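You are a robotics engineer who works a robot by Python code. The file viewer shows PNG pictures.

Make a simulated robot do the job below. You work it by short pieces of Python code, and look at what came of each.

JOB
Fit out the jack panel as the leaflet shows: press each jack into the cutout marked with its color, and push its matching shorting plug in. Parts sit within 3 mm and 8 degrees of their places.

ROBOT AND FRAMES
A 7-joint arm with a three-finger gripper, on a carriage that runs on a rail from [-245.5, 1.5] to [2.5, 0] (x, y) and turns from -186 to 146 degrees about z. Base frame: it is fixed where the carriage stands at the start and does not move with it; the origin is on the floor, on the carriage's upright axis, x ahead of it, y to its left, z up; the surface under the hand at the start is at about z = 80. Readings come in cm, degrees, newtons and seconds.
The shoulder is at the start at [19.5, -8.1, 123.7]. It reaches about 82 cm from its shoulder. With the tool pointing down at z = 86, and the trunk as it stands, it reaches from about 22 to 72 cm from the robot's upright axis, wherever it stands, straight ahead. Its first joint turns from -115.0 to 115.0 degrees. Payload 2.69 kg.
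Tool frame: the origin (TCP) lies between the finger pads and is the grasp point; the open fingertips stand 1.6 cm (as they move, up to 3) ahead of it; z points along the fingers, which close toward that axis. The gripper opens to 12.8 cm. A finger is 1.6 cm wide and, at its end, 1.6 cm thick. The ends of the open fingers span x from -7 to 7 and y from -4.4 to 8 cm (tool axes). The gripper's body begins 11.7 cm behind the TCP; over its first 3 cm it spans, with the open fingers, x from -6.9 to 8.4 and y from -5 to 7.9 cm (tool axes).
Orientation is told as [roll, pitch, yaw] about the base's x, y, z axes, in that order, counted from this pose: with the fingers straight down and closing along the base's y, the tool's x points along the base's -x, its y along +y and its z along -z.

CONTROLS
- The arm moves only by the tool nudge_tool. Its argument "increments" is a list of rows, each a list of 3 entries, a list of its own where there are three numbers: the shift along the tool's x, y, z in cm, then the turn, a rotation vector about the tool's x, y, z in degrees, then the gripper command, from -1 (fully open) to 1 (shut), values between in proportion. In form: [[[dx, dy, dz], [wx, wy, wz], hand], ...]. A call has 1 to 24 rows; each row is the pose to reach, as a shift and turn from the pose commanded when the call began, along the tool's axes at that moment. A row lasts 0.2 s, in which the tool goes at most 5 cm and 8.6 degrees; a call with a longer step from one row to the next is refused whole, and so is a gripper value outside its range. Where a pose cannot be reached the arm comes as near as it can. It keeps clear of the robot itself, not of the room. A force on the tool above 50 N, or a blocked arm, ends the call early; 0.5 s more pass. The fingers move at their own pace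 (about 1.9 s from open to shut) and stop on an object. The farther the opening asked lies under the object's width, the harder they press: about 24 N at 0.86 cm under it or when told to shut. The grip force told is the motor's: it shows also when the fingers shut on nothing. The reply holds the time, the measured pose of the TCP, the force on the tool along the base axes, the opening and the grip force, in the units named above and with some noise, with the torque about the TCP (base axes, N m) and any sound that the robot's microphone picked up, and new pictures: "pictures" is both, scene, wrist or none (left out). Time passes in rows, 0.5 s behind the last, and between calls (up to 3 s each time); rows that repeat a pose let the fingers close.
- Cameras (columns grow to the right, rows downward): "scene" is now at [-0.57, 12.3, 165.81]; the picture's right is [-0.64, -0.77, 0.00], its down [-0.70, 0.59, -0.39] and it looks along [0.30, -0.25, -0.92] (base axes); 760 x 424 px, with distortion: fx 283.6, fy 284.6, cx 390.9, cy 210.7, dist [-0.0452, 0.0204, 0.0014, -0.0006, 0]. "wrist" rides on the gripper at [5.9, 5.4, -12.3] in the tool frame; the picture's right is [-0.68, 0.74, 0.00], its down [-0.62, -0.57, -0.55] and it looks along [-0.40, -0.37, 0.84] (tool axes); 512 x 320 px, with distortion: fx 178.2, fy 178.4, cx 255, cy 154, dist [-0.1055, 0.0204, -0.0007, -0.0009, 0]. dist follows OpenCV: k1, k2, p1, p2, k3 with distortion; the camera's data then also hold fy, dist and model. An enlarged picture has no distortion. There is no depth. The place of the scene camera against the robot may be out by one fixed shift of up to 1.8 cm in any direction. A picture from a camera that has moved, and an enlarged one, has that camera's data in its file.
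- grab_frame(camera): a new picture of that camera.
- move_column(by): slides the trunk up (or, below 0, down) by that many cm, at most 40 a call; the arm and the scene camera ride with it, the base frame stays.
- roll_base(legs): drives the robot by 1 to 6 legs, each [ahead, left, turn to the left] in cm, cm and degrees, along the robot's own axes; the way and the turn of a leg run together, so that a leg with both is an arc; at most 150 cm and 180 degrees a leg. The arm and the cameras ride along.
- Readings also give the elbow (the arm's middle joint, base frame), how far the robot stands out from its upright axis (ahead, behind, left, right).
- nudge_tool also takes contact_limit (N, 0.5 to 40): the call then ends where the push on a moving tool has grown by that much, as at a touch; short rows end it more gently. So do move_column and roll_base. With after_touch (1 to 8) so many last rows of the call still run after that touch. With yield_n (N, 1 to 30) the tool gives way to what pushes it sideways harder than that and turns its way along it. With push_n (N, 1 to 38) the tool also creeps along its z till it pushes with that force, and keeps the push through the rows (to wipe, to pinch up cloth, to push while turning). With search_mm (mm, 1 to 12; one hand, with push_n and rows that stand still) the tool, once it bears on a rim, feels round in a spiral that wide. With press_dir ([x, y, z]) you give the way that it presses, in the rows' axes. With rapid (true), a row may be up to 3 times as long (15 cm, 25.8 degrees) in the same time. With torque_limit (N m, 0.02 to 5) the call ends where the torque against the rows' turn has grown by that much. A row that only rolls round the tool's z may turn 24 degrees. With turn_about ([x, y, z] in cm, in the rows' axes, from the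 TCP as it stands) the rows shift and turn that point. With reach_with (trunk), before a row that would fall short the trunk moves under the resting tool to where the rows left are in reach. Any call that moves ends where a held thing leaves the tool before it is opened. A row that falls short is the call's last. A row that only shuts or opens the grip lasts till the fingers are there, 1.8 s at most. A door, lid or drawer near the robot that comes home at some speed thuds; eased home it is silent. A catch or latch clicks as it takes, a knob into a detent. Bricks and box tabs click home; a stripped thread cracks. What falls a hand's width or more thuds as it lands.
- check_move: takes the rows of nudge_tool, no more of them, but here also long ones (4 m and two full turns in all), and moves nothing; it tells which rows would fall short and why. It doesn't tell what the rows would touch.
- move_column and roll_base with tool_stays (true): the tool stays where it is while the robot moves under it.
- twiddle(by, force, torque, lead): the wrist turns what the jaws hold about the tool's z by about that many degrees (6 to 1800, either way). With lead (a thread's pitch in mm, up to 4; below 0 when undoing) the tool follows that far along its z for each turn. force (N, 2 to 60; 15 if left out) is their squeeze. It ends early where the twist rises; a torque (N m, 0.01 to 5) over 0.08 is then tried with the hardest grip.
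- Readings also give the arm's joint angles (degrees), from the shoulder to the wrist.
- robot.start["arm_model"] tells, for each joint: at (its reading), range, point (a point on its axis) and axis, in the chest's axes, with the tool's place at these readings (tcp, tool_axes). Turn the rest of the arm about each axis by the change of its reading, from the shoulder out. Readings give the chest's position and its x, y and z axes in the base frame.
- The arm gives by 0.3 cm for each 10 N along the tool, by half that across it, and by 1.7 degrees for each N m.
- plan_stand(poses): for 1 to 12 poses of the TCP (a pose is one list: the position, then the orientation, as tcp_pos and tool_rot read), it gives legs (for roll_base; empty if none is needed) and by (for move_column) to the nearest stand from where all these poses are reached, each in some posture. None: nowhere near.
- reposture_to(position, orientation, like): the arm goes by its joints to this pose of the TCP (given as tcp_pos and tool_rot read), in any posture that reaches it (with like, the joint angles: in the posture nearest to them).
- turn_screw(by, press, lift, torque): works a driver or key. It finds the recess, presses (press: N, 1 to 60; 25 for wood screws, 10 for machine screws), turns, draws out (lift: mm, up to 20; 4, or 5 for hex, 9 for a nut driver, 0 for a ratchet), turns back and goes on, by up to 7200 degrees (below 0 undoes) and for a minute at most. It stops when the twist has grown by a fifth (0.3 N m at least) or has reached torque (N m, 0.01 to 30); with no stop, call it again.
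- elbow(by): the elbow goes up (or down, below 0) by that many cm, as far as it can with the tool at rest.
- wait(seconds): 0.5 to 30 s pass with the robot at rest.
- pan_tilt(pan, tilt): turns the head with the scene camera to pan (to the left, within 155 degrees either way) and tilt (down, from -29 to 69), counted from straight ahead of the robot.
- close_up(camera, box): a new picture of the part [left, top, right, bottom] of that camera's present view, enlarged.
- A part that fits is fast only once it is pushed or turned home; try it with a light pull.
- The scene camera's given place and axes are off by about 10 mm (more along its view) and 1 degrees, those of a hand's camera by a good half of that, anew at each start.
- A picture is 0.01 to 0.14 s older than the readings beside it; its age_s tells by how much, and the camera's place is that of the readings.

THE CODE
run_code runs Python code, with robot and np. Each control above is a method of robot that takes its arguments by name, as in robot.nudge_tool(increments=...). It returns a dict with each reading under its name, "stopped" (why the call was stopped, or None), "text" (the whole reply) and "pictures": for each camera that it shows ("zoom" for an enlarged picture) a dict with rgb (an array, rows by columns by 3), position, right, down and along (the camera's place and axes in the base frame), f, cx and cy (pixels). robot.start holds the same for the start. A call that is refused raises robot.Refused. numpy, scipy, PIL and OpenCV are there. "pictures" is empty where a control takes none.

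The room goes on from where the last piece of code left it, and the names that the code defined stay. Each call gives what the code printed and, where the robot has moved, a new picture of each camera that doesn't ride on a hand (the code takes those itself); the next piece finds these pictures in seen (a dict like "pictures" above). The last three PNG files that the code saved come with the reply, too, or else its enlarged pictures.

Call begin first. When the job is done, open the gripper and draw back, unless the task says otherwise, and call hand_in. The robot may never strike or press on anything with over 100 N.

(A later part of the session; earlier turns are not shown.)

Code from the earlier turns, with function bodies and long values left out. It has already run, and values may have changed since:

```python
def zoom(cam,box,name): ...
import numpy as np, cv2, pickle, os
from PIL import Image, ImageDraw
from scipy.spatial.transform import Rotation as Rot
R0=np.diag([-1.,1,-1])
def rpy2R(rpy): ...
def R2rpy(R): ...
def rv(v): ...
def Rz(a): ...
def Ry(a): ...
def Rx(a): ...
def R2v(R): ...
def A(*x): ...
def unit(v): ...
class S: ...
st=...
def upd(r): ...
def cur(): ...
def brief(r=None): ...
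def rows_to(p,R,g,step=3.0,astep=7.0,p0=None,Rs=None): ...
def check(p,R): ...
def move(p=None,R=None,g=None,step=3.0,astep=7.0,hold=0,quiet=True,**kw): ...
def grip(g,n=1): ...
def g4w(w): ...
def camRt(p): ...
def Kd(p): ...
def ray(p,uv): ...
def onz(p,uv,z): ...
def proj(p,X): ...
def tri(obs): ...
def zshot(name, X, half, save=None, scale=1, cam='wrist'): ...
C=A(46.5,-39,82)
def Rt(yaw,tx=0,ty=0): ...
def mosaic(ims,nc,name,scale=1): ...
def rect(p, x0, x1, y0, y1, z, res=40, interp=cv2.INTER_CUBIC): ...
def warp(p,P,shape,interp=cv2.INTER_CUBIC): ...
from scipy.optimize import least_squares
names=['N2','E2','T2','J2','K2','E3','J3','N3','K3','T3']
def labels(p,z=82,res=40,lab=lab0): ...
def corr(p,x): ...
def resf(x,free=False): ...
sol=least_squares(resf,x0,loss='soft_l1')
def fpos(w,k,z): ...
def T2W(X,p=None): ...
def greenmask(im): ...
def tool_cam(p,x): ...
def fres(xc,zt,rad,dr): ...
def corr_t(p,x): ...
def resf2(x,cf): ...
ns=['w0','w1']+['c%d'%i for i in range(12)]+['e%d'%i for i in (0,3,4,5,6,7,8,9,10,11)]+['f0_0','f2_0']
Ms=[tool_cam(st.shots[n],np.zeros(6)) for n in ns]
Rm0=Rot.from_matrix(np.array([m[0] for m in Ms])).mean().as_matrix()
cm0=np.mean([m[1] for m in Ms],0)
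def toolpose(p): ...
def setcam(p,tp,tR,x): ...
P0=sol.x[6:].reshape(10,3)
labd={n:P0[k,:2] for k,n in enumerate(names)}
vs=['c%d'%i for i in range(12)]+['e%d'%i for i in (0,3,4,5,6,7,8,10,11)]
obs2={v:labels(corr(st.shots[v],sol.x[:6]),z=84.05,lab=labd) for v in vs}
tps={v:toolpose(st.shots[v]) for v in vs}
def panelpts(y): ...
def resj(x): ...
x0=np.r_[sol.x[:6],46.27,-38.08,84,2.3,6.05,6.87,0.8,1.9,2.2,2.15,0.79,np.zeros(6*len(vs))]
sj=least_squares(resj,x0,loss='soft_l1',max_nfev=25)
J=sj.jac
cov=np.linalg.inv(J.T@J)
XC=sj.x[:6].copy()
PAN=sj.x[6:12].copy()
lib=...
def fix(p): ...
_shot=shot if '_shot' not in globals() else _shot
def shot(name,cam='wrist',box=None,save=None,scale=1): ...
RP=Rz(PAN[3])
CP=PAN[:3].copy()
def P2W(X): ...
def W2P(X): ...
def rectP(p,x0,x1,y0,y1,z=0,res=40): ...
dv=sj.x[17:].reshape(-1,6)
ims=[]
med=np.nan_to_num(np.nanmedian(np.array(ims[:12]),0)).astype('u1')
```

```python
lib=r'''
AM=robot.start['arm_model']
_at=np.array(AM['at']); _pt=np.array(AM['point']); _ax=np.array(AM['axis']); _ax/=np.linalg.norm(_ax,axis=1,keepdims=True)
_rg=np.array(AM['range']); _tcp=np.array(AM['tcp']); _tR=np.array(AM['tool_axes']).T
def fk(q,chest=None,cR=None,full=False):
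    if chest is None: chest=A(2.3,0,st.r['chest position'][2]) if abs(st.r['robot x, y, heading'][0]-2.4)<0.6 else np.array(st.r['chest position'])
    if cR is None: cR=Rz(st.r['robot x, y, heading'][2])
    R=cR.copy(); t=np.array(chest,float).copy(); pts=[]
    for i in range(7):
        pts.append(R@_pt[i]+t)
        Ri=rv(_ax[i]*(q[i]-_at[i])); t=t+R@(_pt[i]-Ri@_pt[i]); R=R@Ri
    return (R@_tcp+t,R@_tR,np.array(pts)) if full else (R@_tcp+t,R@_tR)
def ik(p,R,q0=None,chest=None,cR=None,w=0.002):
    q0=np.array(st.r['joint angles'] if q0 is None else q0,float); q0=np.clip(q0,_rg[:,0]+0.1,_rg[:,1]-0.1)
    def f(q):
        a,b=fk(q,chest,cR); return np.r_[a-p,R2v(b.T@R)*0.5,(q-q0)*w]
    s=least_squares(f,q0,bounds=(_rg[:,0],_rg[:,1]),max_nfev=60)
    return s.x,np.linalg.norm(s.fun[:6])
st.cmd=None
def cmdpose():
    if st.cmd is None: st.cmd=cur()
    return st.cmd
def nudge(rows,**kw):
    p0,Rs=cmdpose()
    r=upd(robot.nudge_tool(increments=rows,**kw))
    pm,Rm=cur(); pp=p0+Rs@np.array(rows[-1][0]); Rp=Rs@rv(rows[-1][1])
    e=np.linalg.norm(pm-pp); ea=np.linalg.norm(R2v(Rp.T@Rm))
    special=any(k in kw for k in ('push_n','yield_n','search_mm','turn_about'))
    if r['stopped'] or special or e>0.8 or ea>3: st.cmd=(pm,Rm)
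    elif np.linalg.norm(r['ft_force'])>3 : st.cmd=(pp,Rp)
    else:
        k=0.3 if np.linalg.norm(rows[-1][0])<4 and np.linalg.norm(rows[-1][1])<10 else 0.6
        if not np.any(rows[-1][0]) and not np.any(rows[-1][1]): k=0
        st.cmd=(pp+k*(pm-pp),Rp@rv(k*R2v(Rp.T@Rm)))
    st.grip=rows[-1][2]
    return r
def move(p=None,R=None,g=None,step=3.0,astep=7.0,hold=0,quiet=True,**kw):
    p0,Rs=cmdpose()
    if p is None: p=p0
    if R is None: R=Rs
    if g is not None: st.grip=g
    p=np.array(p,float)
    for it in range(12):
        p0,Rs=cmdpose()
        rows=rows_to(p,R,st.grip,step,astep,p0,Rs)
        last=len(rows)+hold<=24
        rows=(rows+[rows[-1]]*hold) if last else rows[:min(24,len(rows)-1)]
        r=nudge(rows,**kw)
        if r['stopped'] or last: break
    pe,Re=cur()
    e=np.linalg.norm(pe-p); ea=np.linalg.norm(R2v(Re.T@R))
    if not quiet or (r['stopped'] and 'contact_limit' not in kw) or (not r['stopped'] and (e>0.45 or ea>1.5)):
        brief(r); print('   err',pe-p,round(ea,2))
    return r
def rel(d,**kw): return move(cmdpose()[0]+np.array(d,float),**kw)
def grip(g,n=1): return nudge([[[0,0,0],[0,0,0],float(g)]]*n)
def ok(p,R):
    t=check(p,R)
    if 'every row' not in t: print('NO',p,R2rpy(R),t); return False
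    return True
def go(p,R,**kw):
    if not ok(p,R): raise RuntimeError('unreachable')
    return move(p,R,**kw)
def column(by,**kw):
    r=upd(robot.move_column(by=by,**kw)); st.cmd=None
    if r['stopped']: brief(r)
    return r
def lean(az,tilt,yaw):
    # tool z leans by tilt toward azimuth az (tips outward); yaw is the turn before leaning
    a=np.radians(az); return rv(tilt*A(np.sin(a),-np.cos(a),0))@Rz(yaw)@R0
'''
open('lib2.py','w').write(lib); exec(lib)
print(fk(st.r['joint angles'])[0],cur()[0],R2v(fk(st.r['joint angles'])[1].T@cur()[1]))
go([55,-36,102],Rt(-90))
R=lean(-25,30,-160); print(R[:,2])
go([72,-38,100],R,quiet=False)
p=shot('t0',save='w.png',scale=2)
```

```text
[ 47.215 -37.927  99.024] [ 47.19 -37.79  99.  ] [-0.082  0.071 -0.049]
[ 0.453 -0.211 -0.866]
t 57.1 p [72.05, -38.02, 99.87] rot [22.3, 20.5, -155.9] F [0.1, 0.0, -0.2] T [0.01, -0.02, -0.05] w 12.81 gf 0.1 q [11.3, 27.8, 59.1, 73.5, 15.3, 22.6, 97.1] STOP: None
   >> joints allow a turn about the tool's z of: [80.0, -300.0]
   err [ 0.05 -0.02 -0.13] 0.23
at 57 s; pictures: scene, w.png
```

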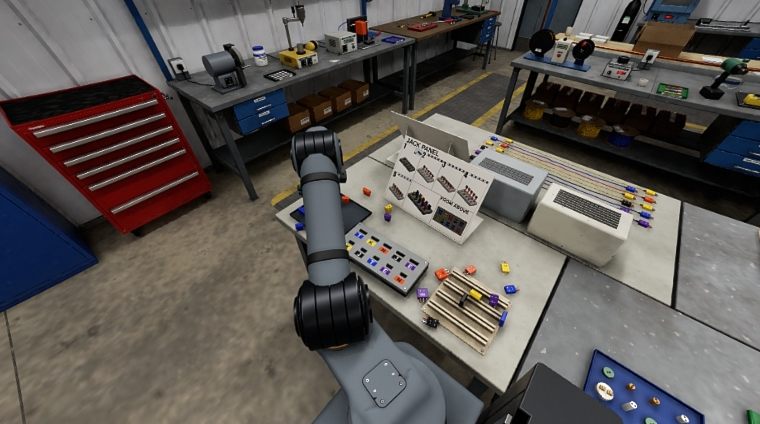

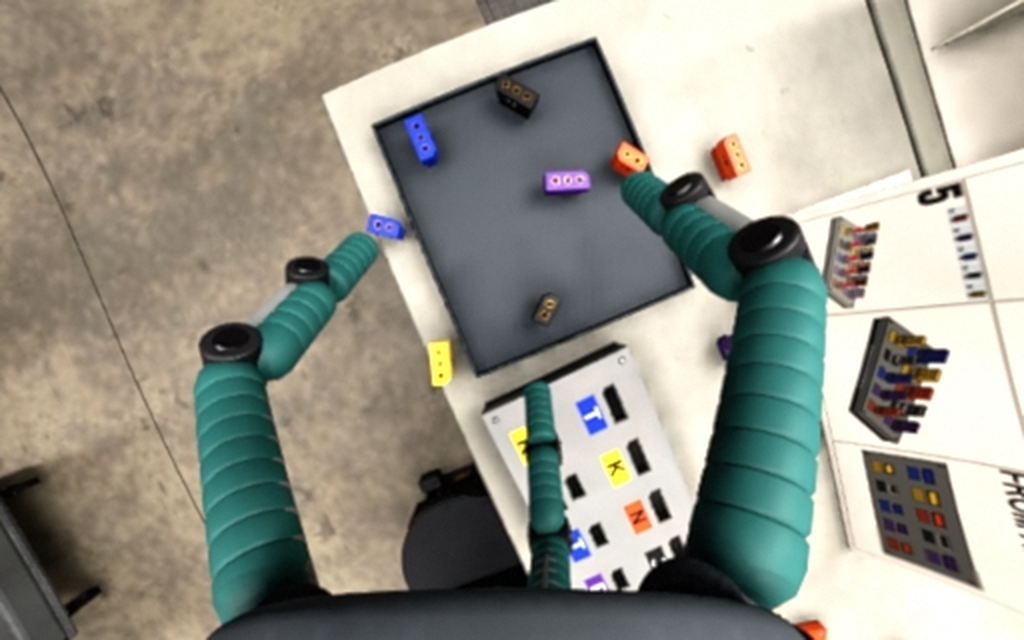

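```python
for n in ['w0','w1']: st.shots[n]=fix(st.shots[n])
a=st.shots['t0'];b=st.shots['w1'];c=st.shots['w0']
pts=dict(m1=((693,286),(444,333),(490,379)),m2=((596,38),(565,429),(583,447)),m3=((373,125),(695,356),(684,396)),m4=((478,376),(588,222),(606,302)),tab=((323,94),(727,356),(712,396)),
 T2=((384,224),(682,315),(677,366)),K3=((441,365),(627,237),(635,315)),J2=((546,309),(551,302),(576,358)),E3=((567,180),(563,374),(583,409)),J3=((518,92),(605,403),(616,429)),T3=((419,135),(664,369),(661,404)),N3=((735,155),(458,412),(497,436)))
JP={}
for n,(u,v,w) in pts.items():
    X,e=tri([(a,np.array(u)/2-.25),(b,np.array(v)/2-.25),(c,np.array(w)/2-.25)]); print(n,X,e,'dist',np.hypot(X[0]-2.3,X[1]).round(1)); JP[n]=X
zt=np.mean([JP[n][2] for n in ['J2','E3','J3','T3']])
JP['N2']=onz(a,A(631,157)/2,zt); JP['K2']=onz(b,A(385,349)/2,zt-0.2); JP['E2']=onz(b,A(387,316)/2,zt-0.2)
for n in ['N2','K2','E2']: print(n,JP[n],np.hypot(JP[n][0]-2.3,JP[n][1]))
ims=[zshot('a_'+n,JP[n],26)['rgb'] for n in ['T2','K3','J2','E3','J3','T3','N3','N2']]
mosaic(ims,3,'m.png')
```

```text
m1 [ 65.19  -56.016  80.336] [array([-0.4,  0.3]), array([0.2, 0.7]), array([-0.3, -0.3])] dist 84.2
m2 [ 92.473 -56.15   80.338] [array([-1.4,  0.5]), array([0.4, 0.1]), array([-0.9,  0.4])] dist 106.2
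m3 [ 92.18  -32.443  80.843] [array([1.2, 0.6]), array([0. , 1.2]), array([ 0.7, -0.7])] dist 95.6
m4 [ 65.377 -32.184  80.65 ] [array([0.6, 0. ]), array([0.7, 0. ]), array([-0.1, -0.1])] dist 70.8
tab [ 98.228 -28.69   79.115] [array([2.2, 1.2]), array([1. , 1.8]), array([ 0.5, -1. ])] dist 100.1
T2 [ 82.361 -30.082  82.627] [array([0.8, 0. ]), array([ 1.1, -0. ]), array([-0.3, -0. ])] dist 85.5
K3 [ 68.284 -29.829  83.32 ] [array([ 0.4, -0.1]), array([ 0.5, -0.3]), array([-0.1,  0.1])] dist 72.4
J2 [ 69.254 -40.942  83.162] [array([ 1. , -0.1]), array([ 0.5, -0.5]), array([0.1, 0.1])] dist 78.5
E3 [ 79.444 -47.079  83.305] [array([0.1, 0.1]), array([0.4, 0.1]), array([-0.2, -0.1])] dist 90.4
J3 [ 88.821 -46.205  82.887] [array([0.2, 0. ]), array([ 0.7, -0.1]), array([-0.5,  0. ])] dist 98.1
T3 [ 88.511 -36.327  83.011] [array([0.9, 0. ]), array([ 0.4, -0.1]), array([0.1, 0. ])] dist 93.6
N3 [ 75.926 -64.443  82.158] [array([ 0.7, -0.1]), array([ 0.4, -0.2]), array([-0.1, -0. ])] dist 97.8
N2 [ 79.232 -53.617  83.091] 93.77248791985862
K2 [ 60.566 -61.979  82.891] 85.06670376974758
E2 [ 57.539 -57.405  82.891] 79.66644526915114
at 57 s; pictures: m.png
```

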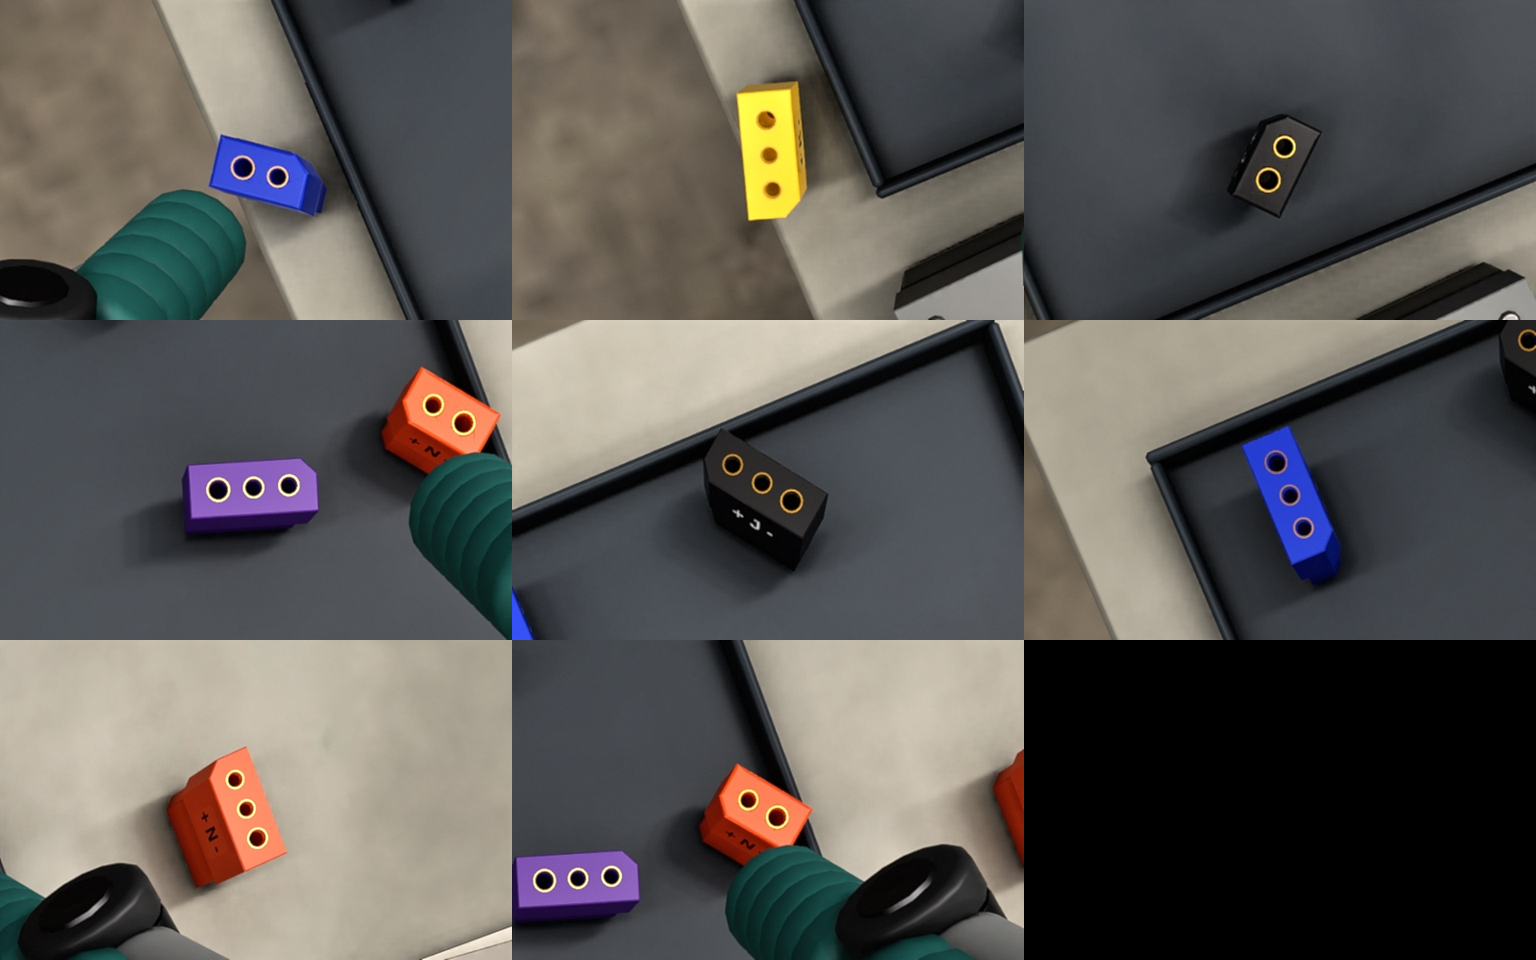

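```python
def camlook(X,az,el,dist,roll=0):
    # tool pose so that the wrist camera looks at X from azimuth az (direction of view), down by el, at dist
    a,e=np.radians([az,el]); al=A(np.cos(a)*np.cos(e),np.sin(a)*np.cos(e),-np.sin(e)); ri=A(np.sin(a),-np.cos(a),0); dn=np.cross(al,ri)
    Rc=np.array([ri,dn,al]).T@Rz(roll); Rm=Rm0@rv(XC[3:6]); cm=cm0+Rm0@XC[:3]
    R=Rc@Rm.T; return np.array(X)-al*dist-R@cm,R
go([60,-30,102],Rt(-90))
go([55,-22,98],Rt(0))
go([57,-22,90],Rt(20))
p=zshot('k1',JP['K3']-A(0,0,1.5),26,save='z1.png',scale=2); print(p['position'])
go([64,-18,86],Rt(-35))
p=zshot('k2',JP['K3']-A(0,0,1.5),26,save='z2.png',scale=2); print(p['position'])
```

```text
[ 48.879 -18.767 103.5  ]
[62.319 -9.336 99.335]
at 66 s; pictures: scene, z1.png, z2.png
```

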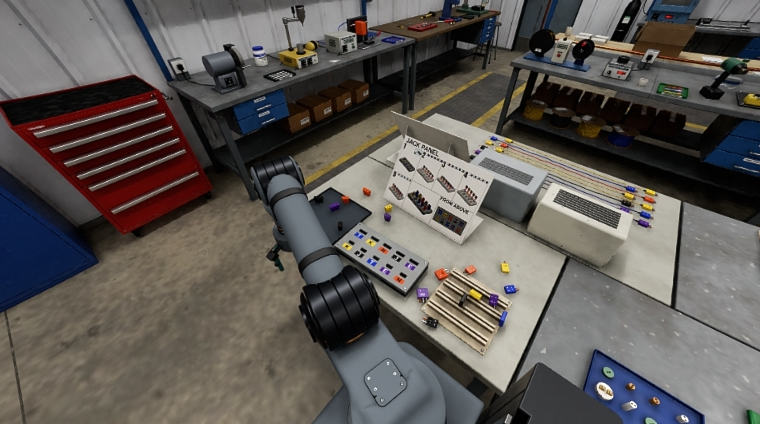

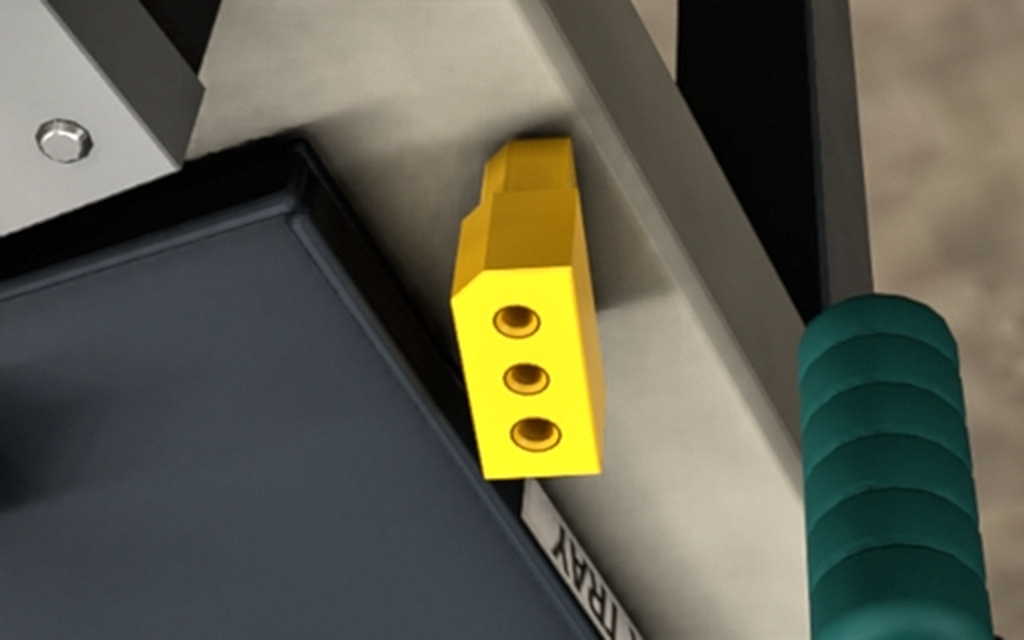

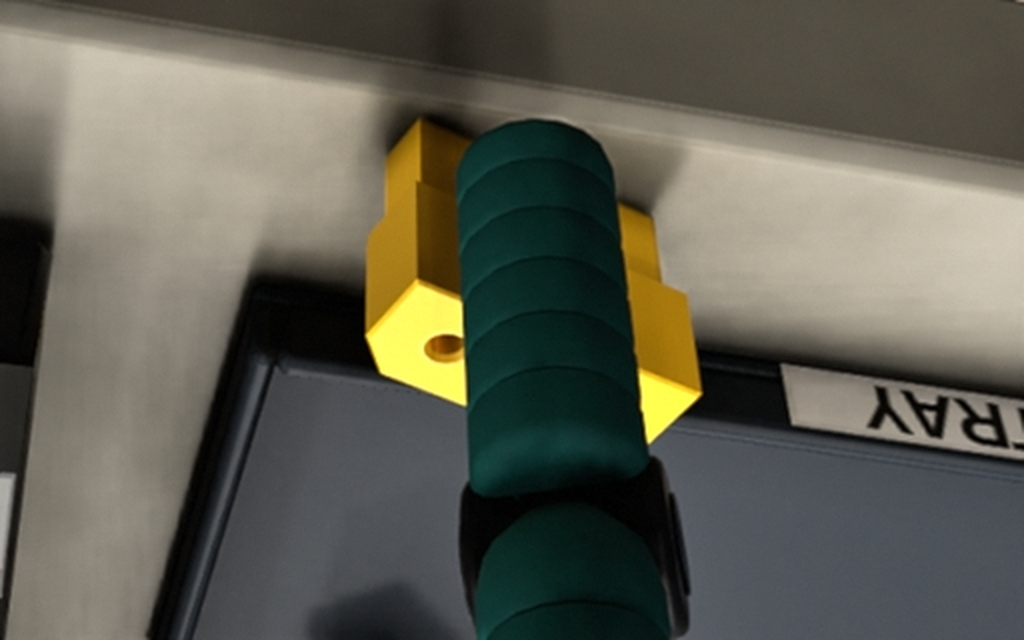

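```python
def jp(d):
    W,T,Hh,c,Ws,Ts,H,cs=d
    o={}
    for nm,(w,t,cc,z) in dict(t=(W,T,c,0),h=(W,T,c,-Hh),s=(Ws,Ts,cs,-Hh),b=(Ws,Ts,cs,-H)).items():
        for i,xy in enumerate([(w/2,-t/2),(w/2,t/2-cc),(w/2-cc,t/2),(-w/2,t/2),(-w/2,-t/2)]): o[nm+str(i)]=A(*xy,z)
    return o
O={'k1':dict(t1=(485,268),t2=(450,298),t0=(571,266),t4=(600,474),t3=(484,478),h0=(577,188),h1=(494,194),h2=(462,219),b0=(570,137),b1=(511,139),b2=(486,163)),
'k2':dict(t0=(417,280),t1=(365,335),t2=(381,374),t4=(702,394),h0=(416,181),h4=(685,291),h1=(368,235),b0=(421,118),b1=(387,155),b4=(651,215)),
'a_K3':{k:(2*u,2*v) for k,(u,v) in dict(t4=(225,93),t3=(284,91),t2=(289,201),t1=(274,218),t0=(236,220)).items()}}
def f(x):
    m=jp(x[4:12]); r=[]
    for i,(v,o) in enumerate(O.items()):
        X=np.array([m[k] for k in o])@Rz(x[3]).T+x[:3]+x[12+3*i:15+3*i]
        r+=list((proj(st.shots[v],X)-(np.array(list(o.values()))/2-.25)).ravel())
    return np.r_[r,x[12:]/0.06]
s=least_squares(f,np.r_[JP['K3'],160,3.9,1.5,1.6,.4,3.6,1.2,3.2,.4,np.zeros(9)]); print(s.x,np.abs(s.fun).max())
```

```text
[ 68.346 -29.656  82.972 161.109   4.043   1.696   1.533   0.518   3.586   1.27    2.878   0.421   0.02    0.008   0.013   0.038   0.021  -0.018  -0.057
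  -0.029   0.005] 3.406221760358619
at 66 s; pictures: none, as the robot has not moved
```

```python
go([60,-18,100],Rt(-35))
go([40,-35,102],Rt(-60))
go([14,-42,102],Rt(-90),quiet=False)
p=shot('r0',save='w.png',scale=2)
im=rect(p,-12,34,-68,-24,81,res=24); Image.fromarray(im).save('m.png')
```

```text
t 72.0 p [14.0, -42.04, 102.1] rot [0.0, 0.0, -89.8] F [0.1, 0.7, -0.8] T [-0.04, 0.02, -0.01] w 12.81 gf 0.1 q [62.7, 30.3, 25.9, 131.0, -6.7, 26.7, -10.1] STOP: None
   >> joints allow a turn about the tool's z of: [190.0, -180.0]
   err [ 0.   -0.04  0.1 ] 0.2
at 72 s; pictures: scene, w.png, m.png
```

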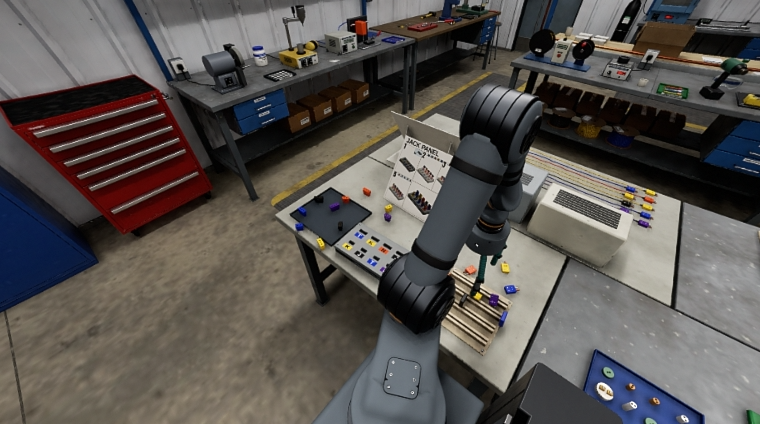

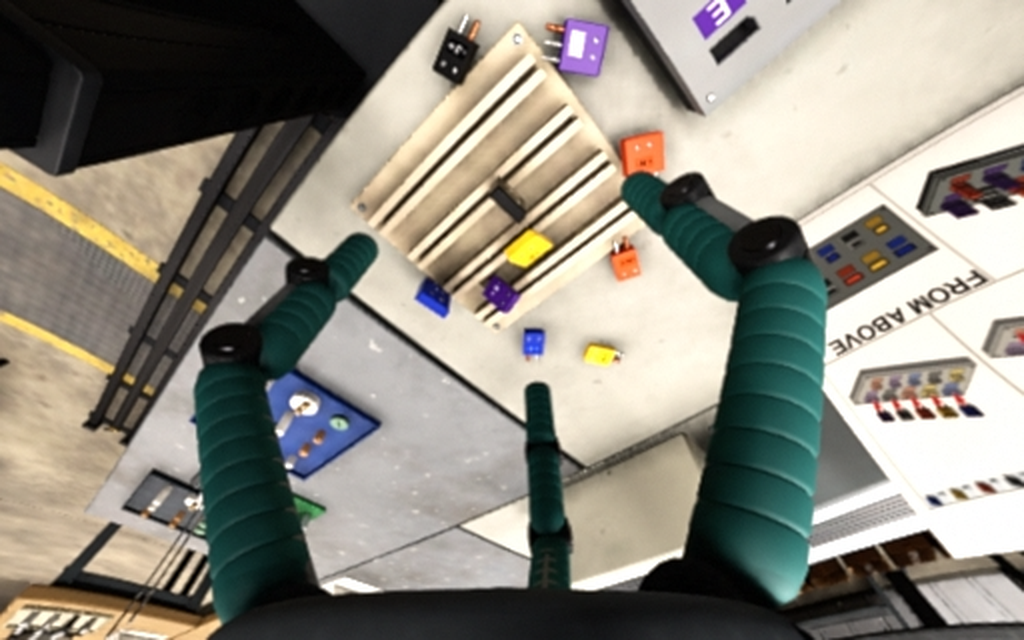

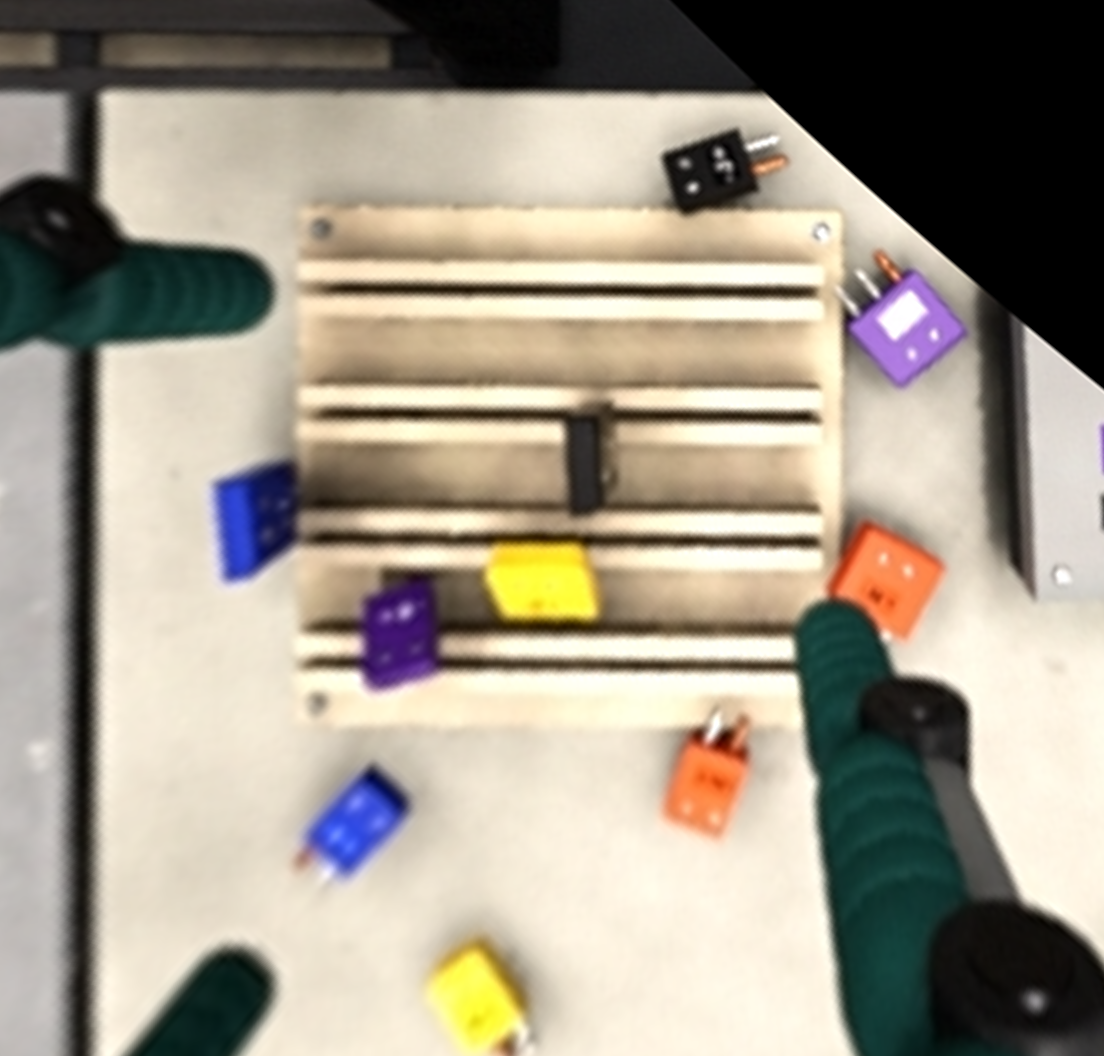

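```python
PP=dict(J3=A(12.3,-43.3,83.5),K3=A(10.6,-47.8,83),E2=A(5,-50,82.5),T3=A(-0.5,-45,82.5),T2=A(3,-58.2,81),K2=A(8,-65.5,81),N2=A(17.5,-56.3,81),N3=A(25,-48.5,81),E3=A(25.6,-37.5,81),J2=A(18,-31,81))
go([11,-50,98],Rt(-45))
ims=[zshot('pa_'+n,PP[n],27)['rgb'] for n in ['J3','K3','E2','T3']]
go([6,-45,98],Rt(-140))
ims+=[zshot('pb_'+n,PP[n],27)['rgb'] for n in ['J3','K3','E2','T3']]
go([9,-43,98],Rt(-225))
ims+=[zshot('pc_'+n,PP[n],27)['rgb'] for n in ['J3','K3','E2','T3']]
brief()
mosaic([ims[4*j+i] for i in range(4) for j in range(3)],3,'m.png')
```

```text
t 80.2 p [9.06, -43.03, 98.08] rot [0.2, 0.0, 134.6] F [0.0, 0.4, 0.4] T [-0.01, -0.06, 0.01] w 12.81 gf 0.0 q [49.2, 57.7, 38.1, 119.9, -6.6, 25.3, 112.3] STOP: None
   >> joints allow a turn about the tool's z of: [60.0, -310.0]
at 80 s; pictures: scene, m.png
```

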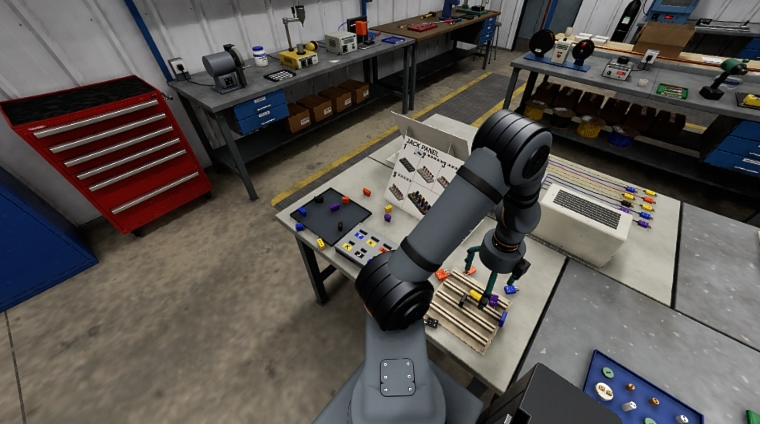

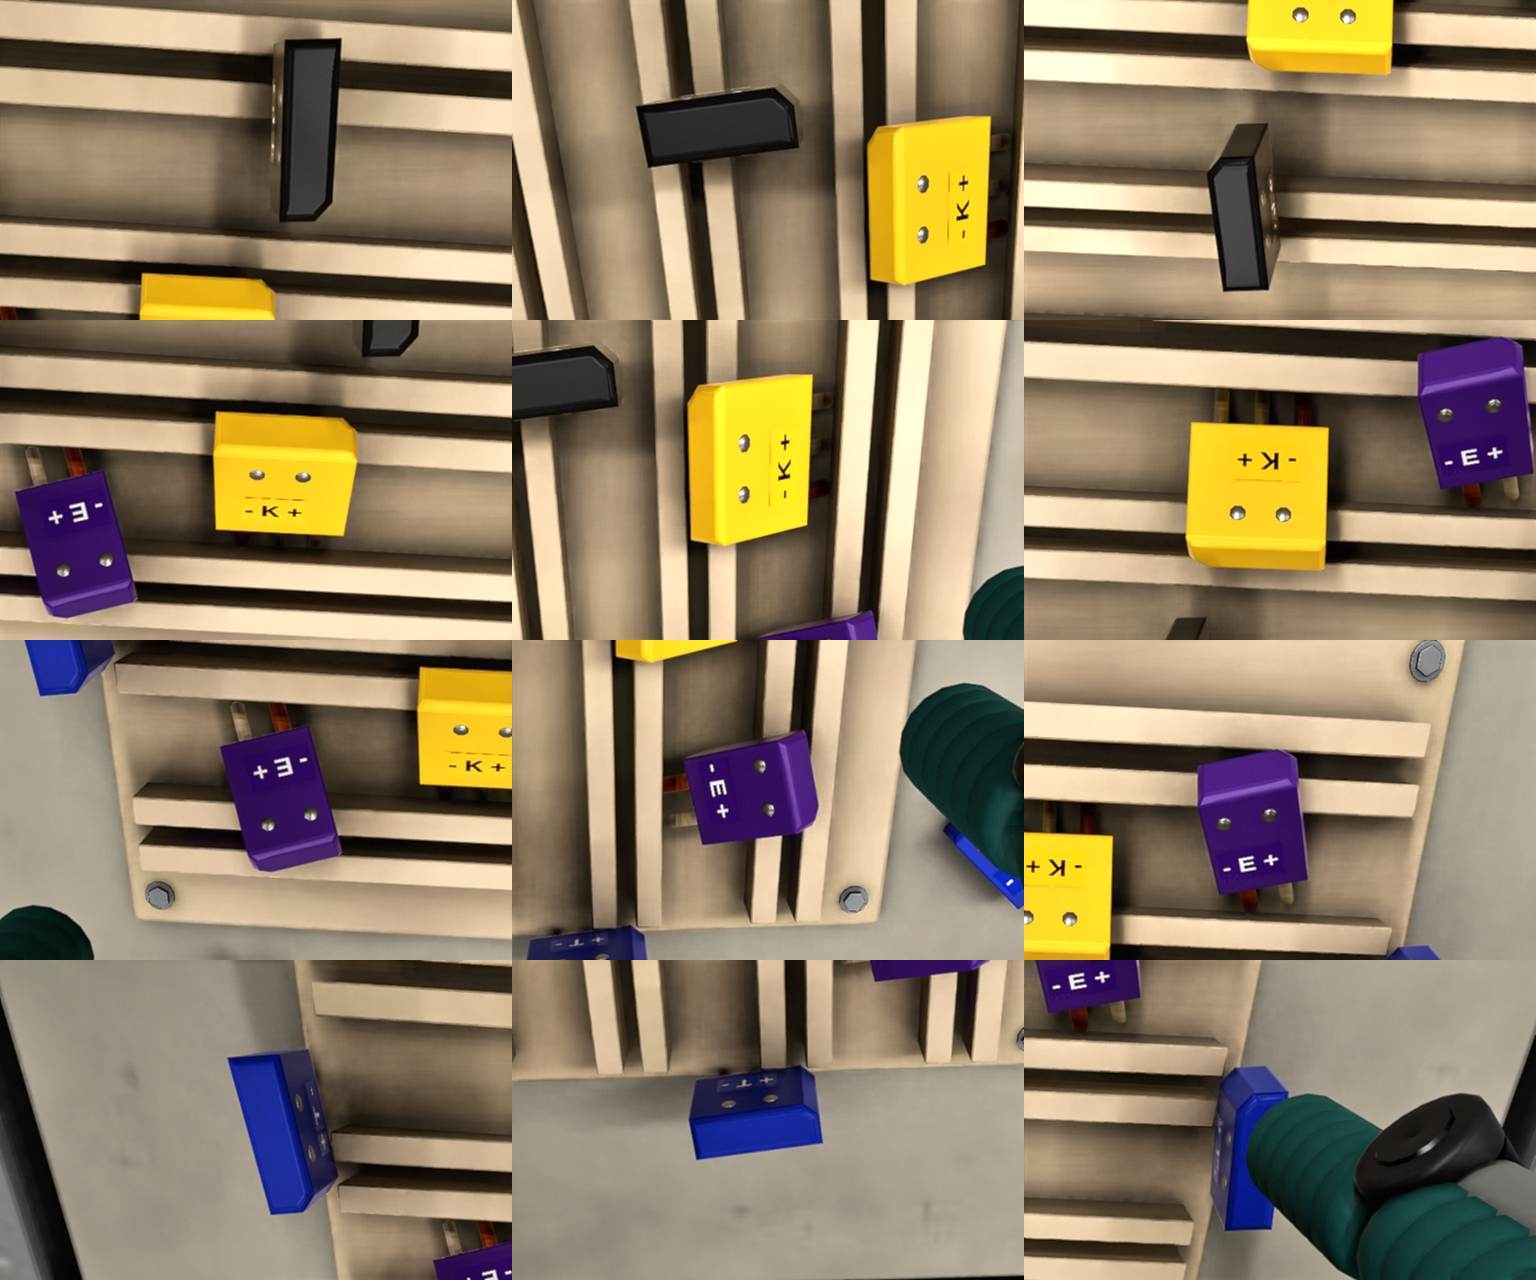

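```python
go([18,-40,98],Rt(-180))
go([24,-38,94],Rt(-135))
ims=[zshot('pd_'+n,PP[n],27)['rgb'] for n in ['E3','J2','N3']]
go([22,-40,94],Rt(-45))
ims+=[zshot('pe_'+n,PP[n],27)['rgb'] for n in ['E3','J2','N3']]
mosaic([ims[0],ims[3],ims[1],ims[4]],2,'m.png',1.5)
```

```text
at 87 s; pictures: scene, m.png
```

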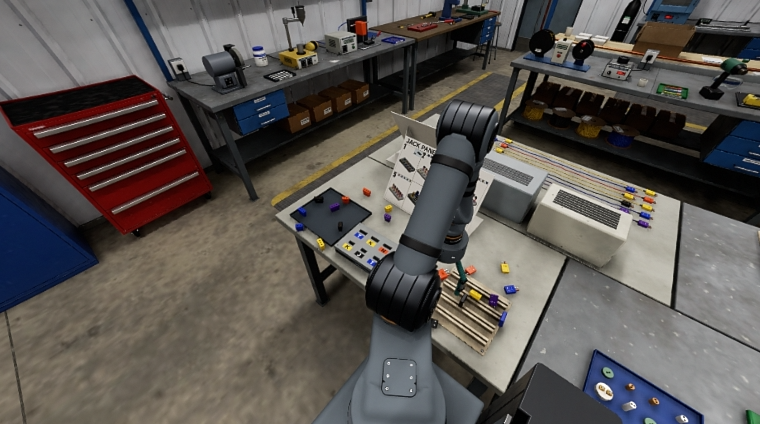

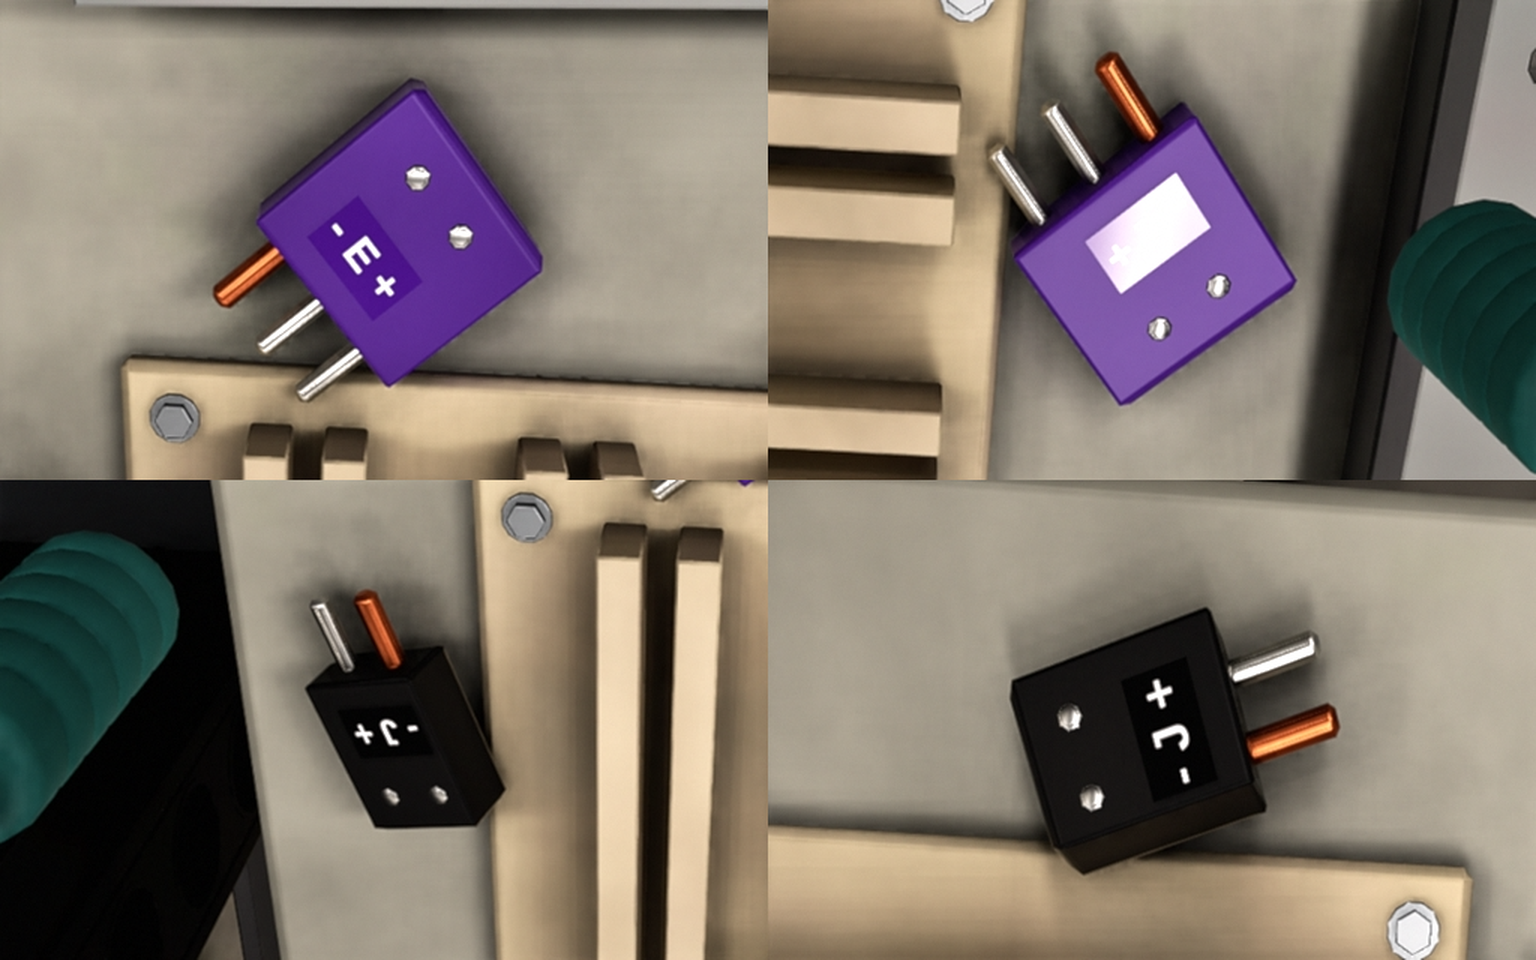

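```python
def T2(a,b,u,v,oa,ob,s=1.5):
    return tri([(st.shots[a],(np.array(u)-oa)/s-.17),(st.shots[b],(np.array(v)-ob)/s-.17)])
Q={}
for n,(u,v) in dict(pm=((259,222),(1196,118)),pp=((388,385),(1015,256)),bp=((541,262),(1123,404)),bm=((416,90),(1294,280)),tm=((220,299),(1105,56)),t0=((263,348),(1050,105)),tp=((302,397),(995,147)),s1=((417,178),(1218,285)),s2=((460,236),(1159,328)),
   r1a=((246,430),(960,98)),r1b=((293,431),(958,155)),r2a=((322,434),(955,188)),r2b=((367,435),(953,245))).items():
    X,e=T2('pd_E3','pe_E3',u,v,A(0,0),A(768,0)); Q[n]=X; print(n,X,e)
d=lambda a,b:np.linalg.norm(Q[a]-Q[b]).round(3)
print(d('pm','pp'),d('bm','bp'),d('pm','bm'),d('pp','bp'),d('tm','t0'),d('t0','tp'),d('s1','s2'))
u=unit(Q['pm']+Q['pp']-Q['bm']-Q['bp']);print(u,[(Q[k]-Q['pm'])@u for k in ('tm','t0','tp','s1')])
for n,(u,v) in dict(pp=((307,686),(1208,609)),pm=((413,680),(1255,781)),bm=((477,826),(1053,846)),bp=((376,827),(1012,690)),tp=((318,602),(1318,642)),tm=((363,593),(1337,718)),lo=((443,648),(1266,808)),lob=((505,792),(1085,873)),rc=((474,440),(1468,878))).items():
    X,e=T2('pd_J2','pe_J2',u,v,A(0,480),A(768,480)); Q[n]=X; print(n,X,e)
print(d('pm','pp'),d('bm','bp'),d('pm','bm'),d('pp','bp'),d('tm','tp'),d('pm','lo'))
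```

```text
pm [ 26.066 -35.343  81.541] [array([-2. , -1.3]), array([-1.5,  2.2])]
pp [ 23.33  -37.633  81.478] [array([-1.2, -0.8]), array([-0.8,  1.3])]
bp [ 25.528 -40.182  81.237] [array([-0.4, -0.3]), array([-0.3,  0.4])]
bm [ 28.188 -37.868  81.302] [array([-1.7, -1.2]), array([-1.2,  1.7])]
tm [ 24.56  -34.592  80.922] [array([-2.2, -1.4]), array([-1.6,  2.6])]
t0 [ 23.735 -35.35   80.972] [array([-2.1, -1.3]), array([-1.5,  2.4])]
tp [ 22.87  -36.046  80.979] [array([-2.4, -1.6]), array([-1.7,  2.9])]
s1 [ 26.864 -37.963  81.453] [array([-1.3, -0.9]), array([-0.9,  1.3])]
s2 [ 25.956 -38.743  81.431] [array([-1. , -0.7]), array([-0.7,  1. ])]
r1a [ 22.287 -35.157  81.383] [array([1.2, 0.8]), array([ 0.9, -1.5])]
r1b [ 22.308 -36.015  81.386] [array([1.3, 0.9]), array([ 1. , -1.6])]
r2a [ 22.284 -36.536  81.395] [array([1.1, 0.7]), array([ 0.8, -1.3])]
r2b [ 22.321 -37.391  81.501] [array([2.4, 1.7]), array([ 1.7, -2.8])]
3.568 3.526 3.307 3.375 1.122 1.109 1.197
[-0.647  0.759  0.072] [np.float64(1.499693603681689), np.float64(1.460652789241514), np.float64(1.4919212667002388), np.float64(-2.5119476914739787)]
pp [ 18.796 -29.416  81.083] [array([-1.5, -0.7]), array([-0.9,  2.1])]
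pm [ 19.572 -31.652  82.091] [array([-3.1, -1.7]), array([-1.9,  4. ])]
bm [ 16.264 -32.653  81.849] [array([-1.4, -0.8]), array([-0.8,  1.9])]
bp [ 15.696 -30.532  81.21 ] [array([0.3, 0.2]), array([ 0.2, -0.4])]
tp [ 20.5   -29.76   80.936] [array([-2.2, -1.1]), array([-1.4,  3. ])]
tm [ 20.848 -30.716  81.237] [array([-1.4, -0.8]), array([-0.9,  1.9])]
lo [ 19.675 -32.025  80.938] [array([-2.4, -1.4]), array([-1.5,  3. ])]
lob [ 16.6   -33.089  81.048] [array([-1.9, -1.2]), array([-1.2,  2.6])]
rc [ 23.286 -32.801  79.892] [array([3.2, 2. ]), array([ 2.1, -3.5])]
2.572 2.287 3.465 3.298 1.061 1.216
at 87 s; pictures: none, as the robot has not moved
```

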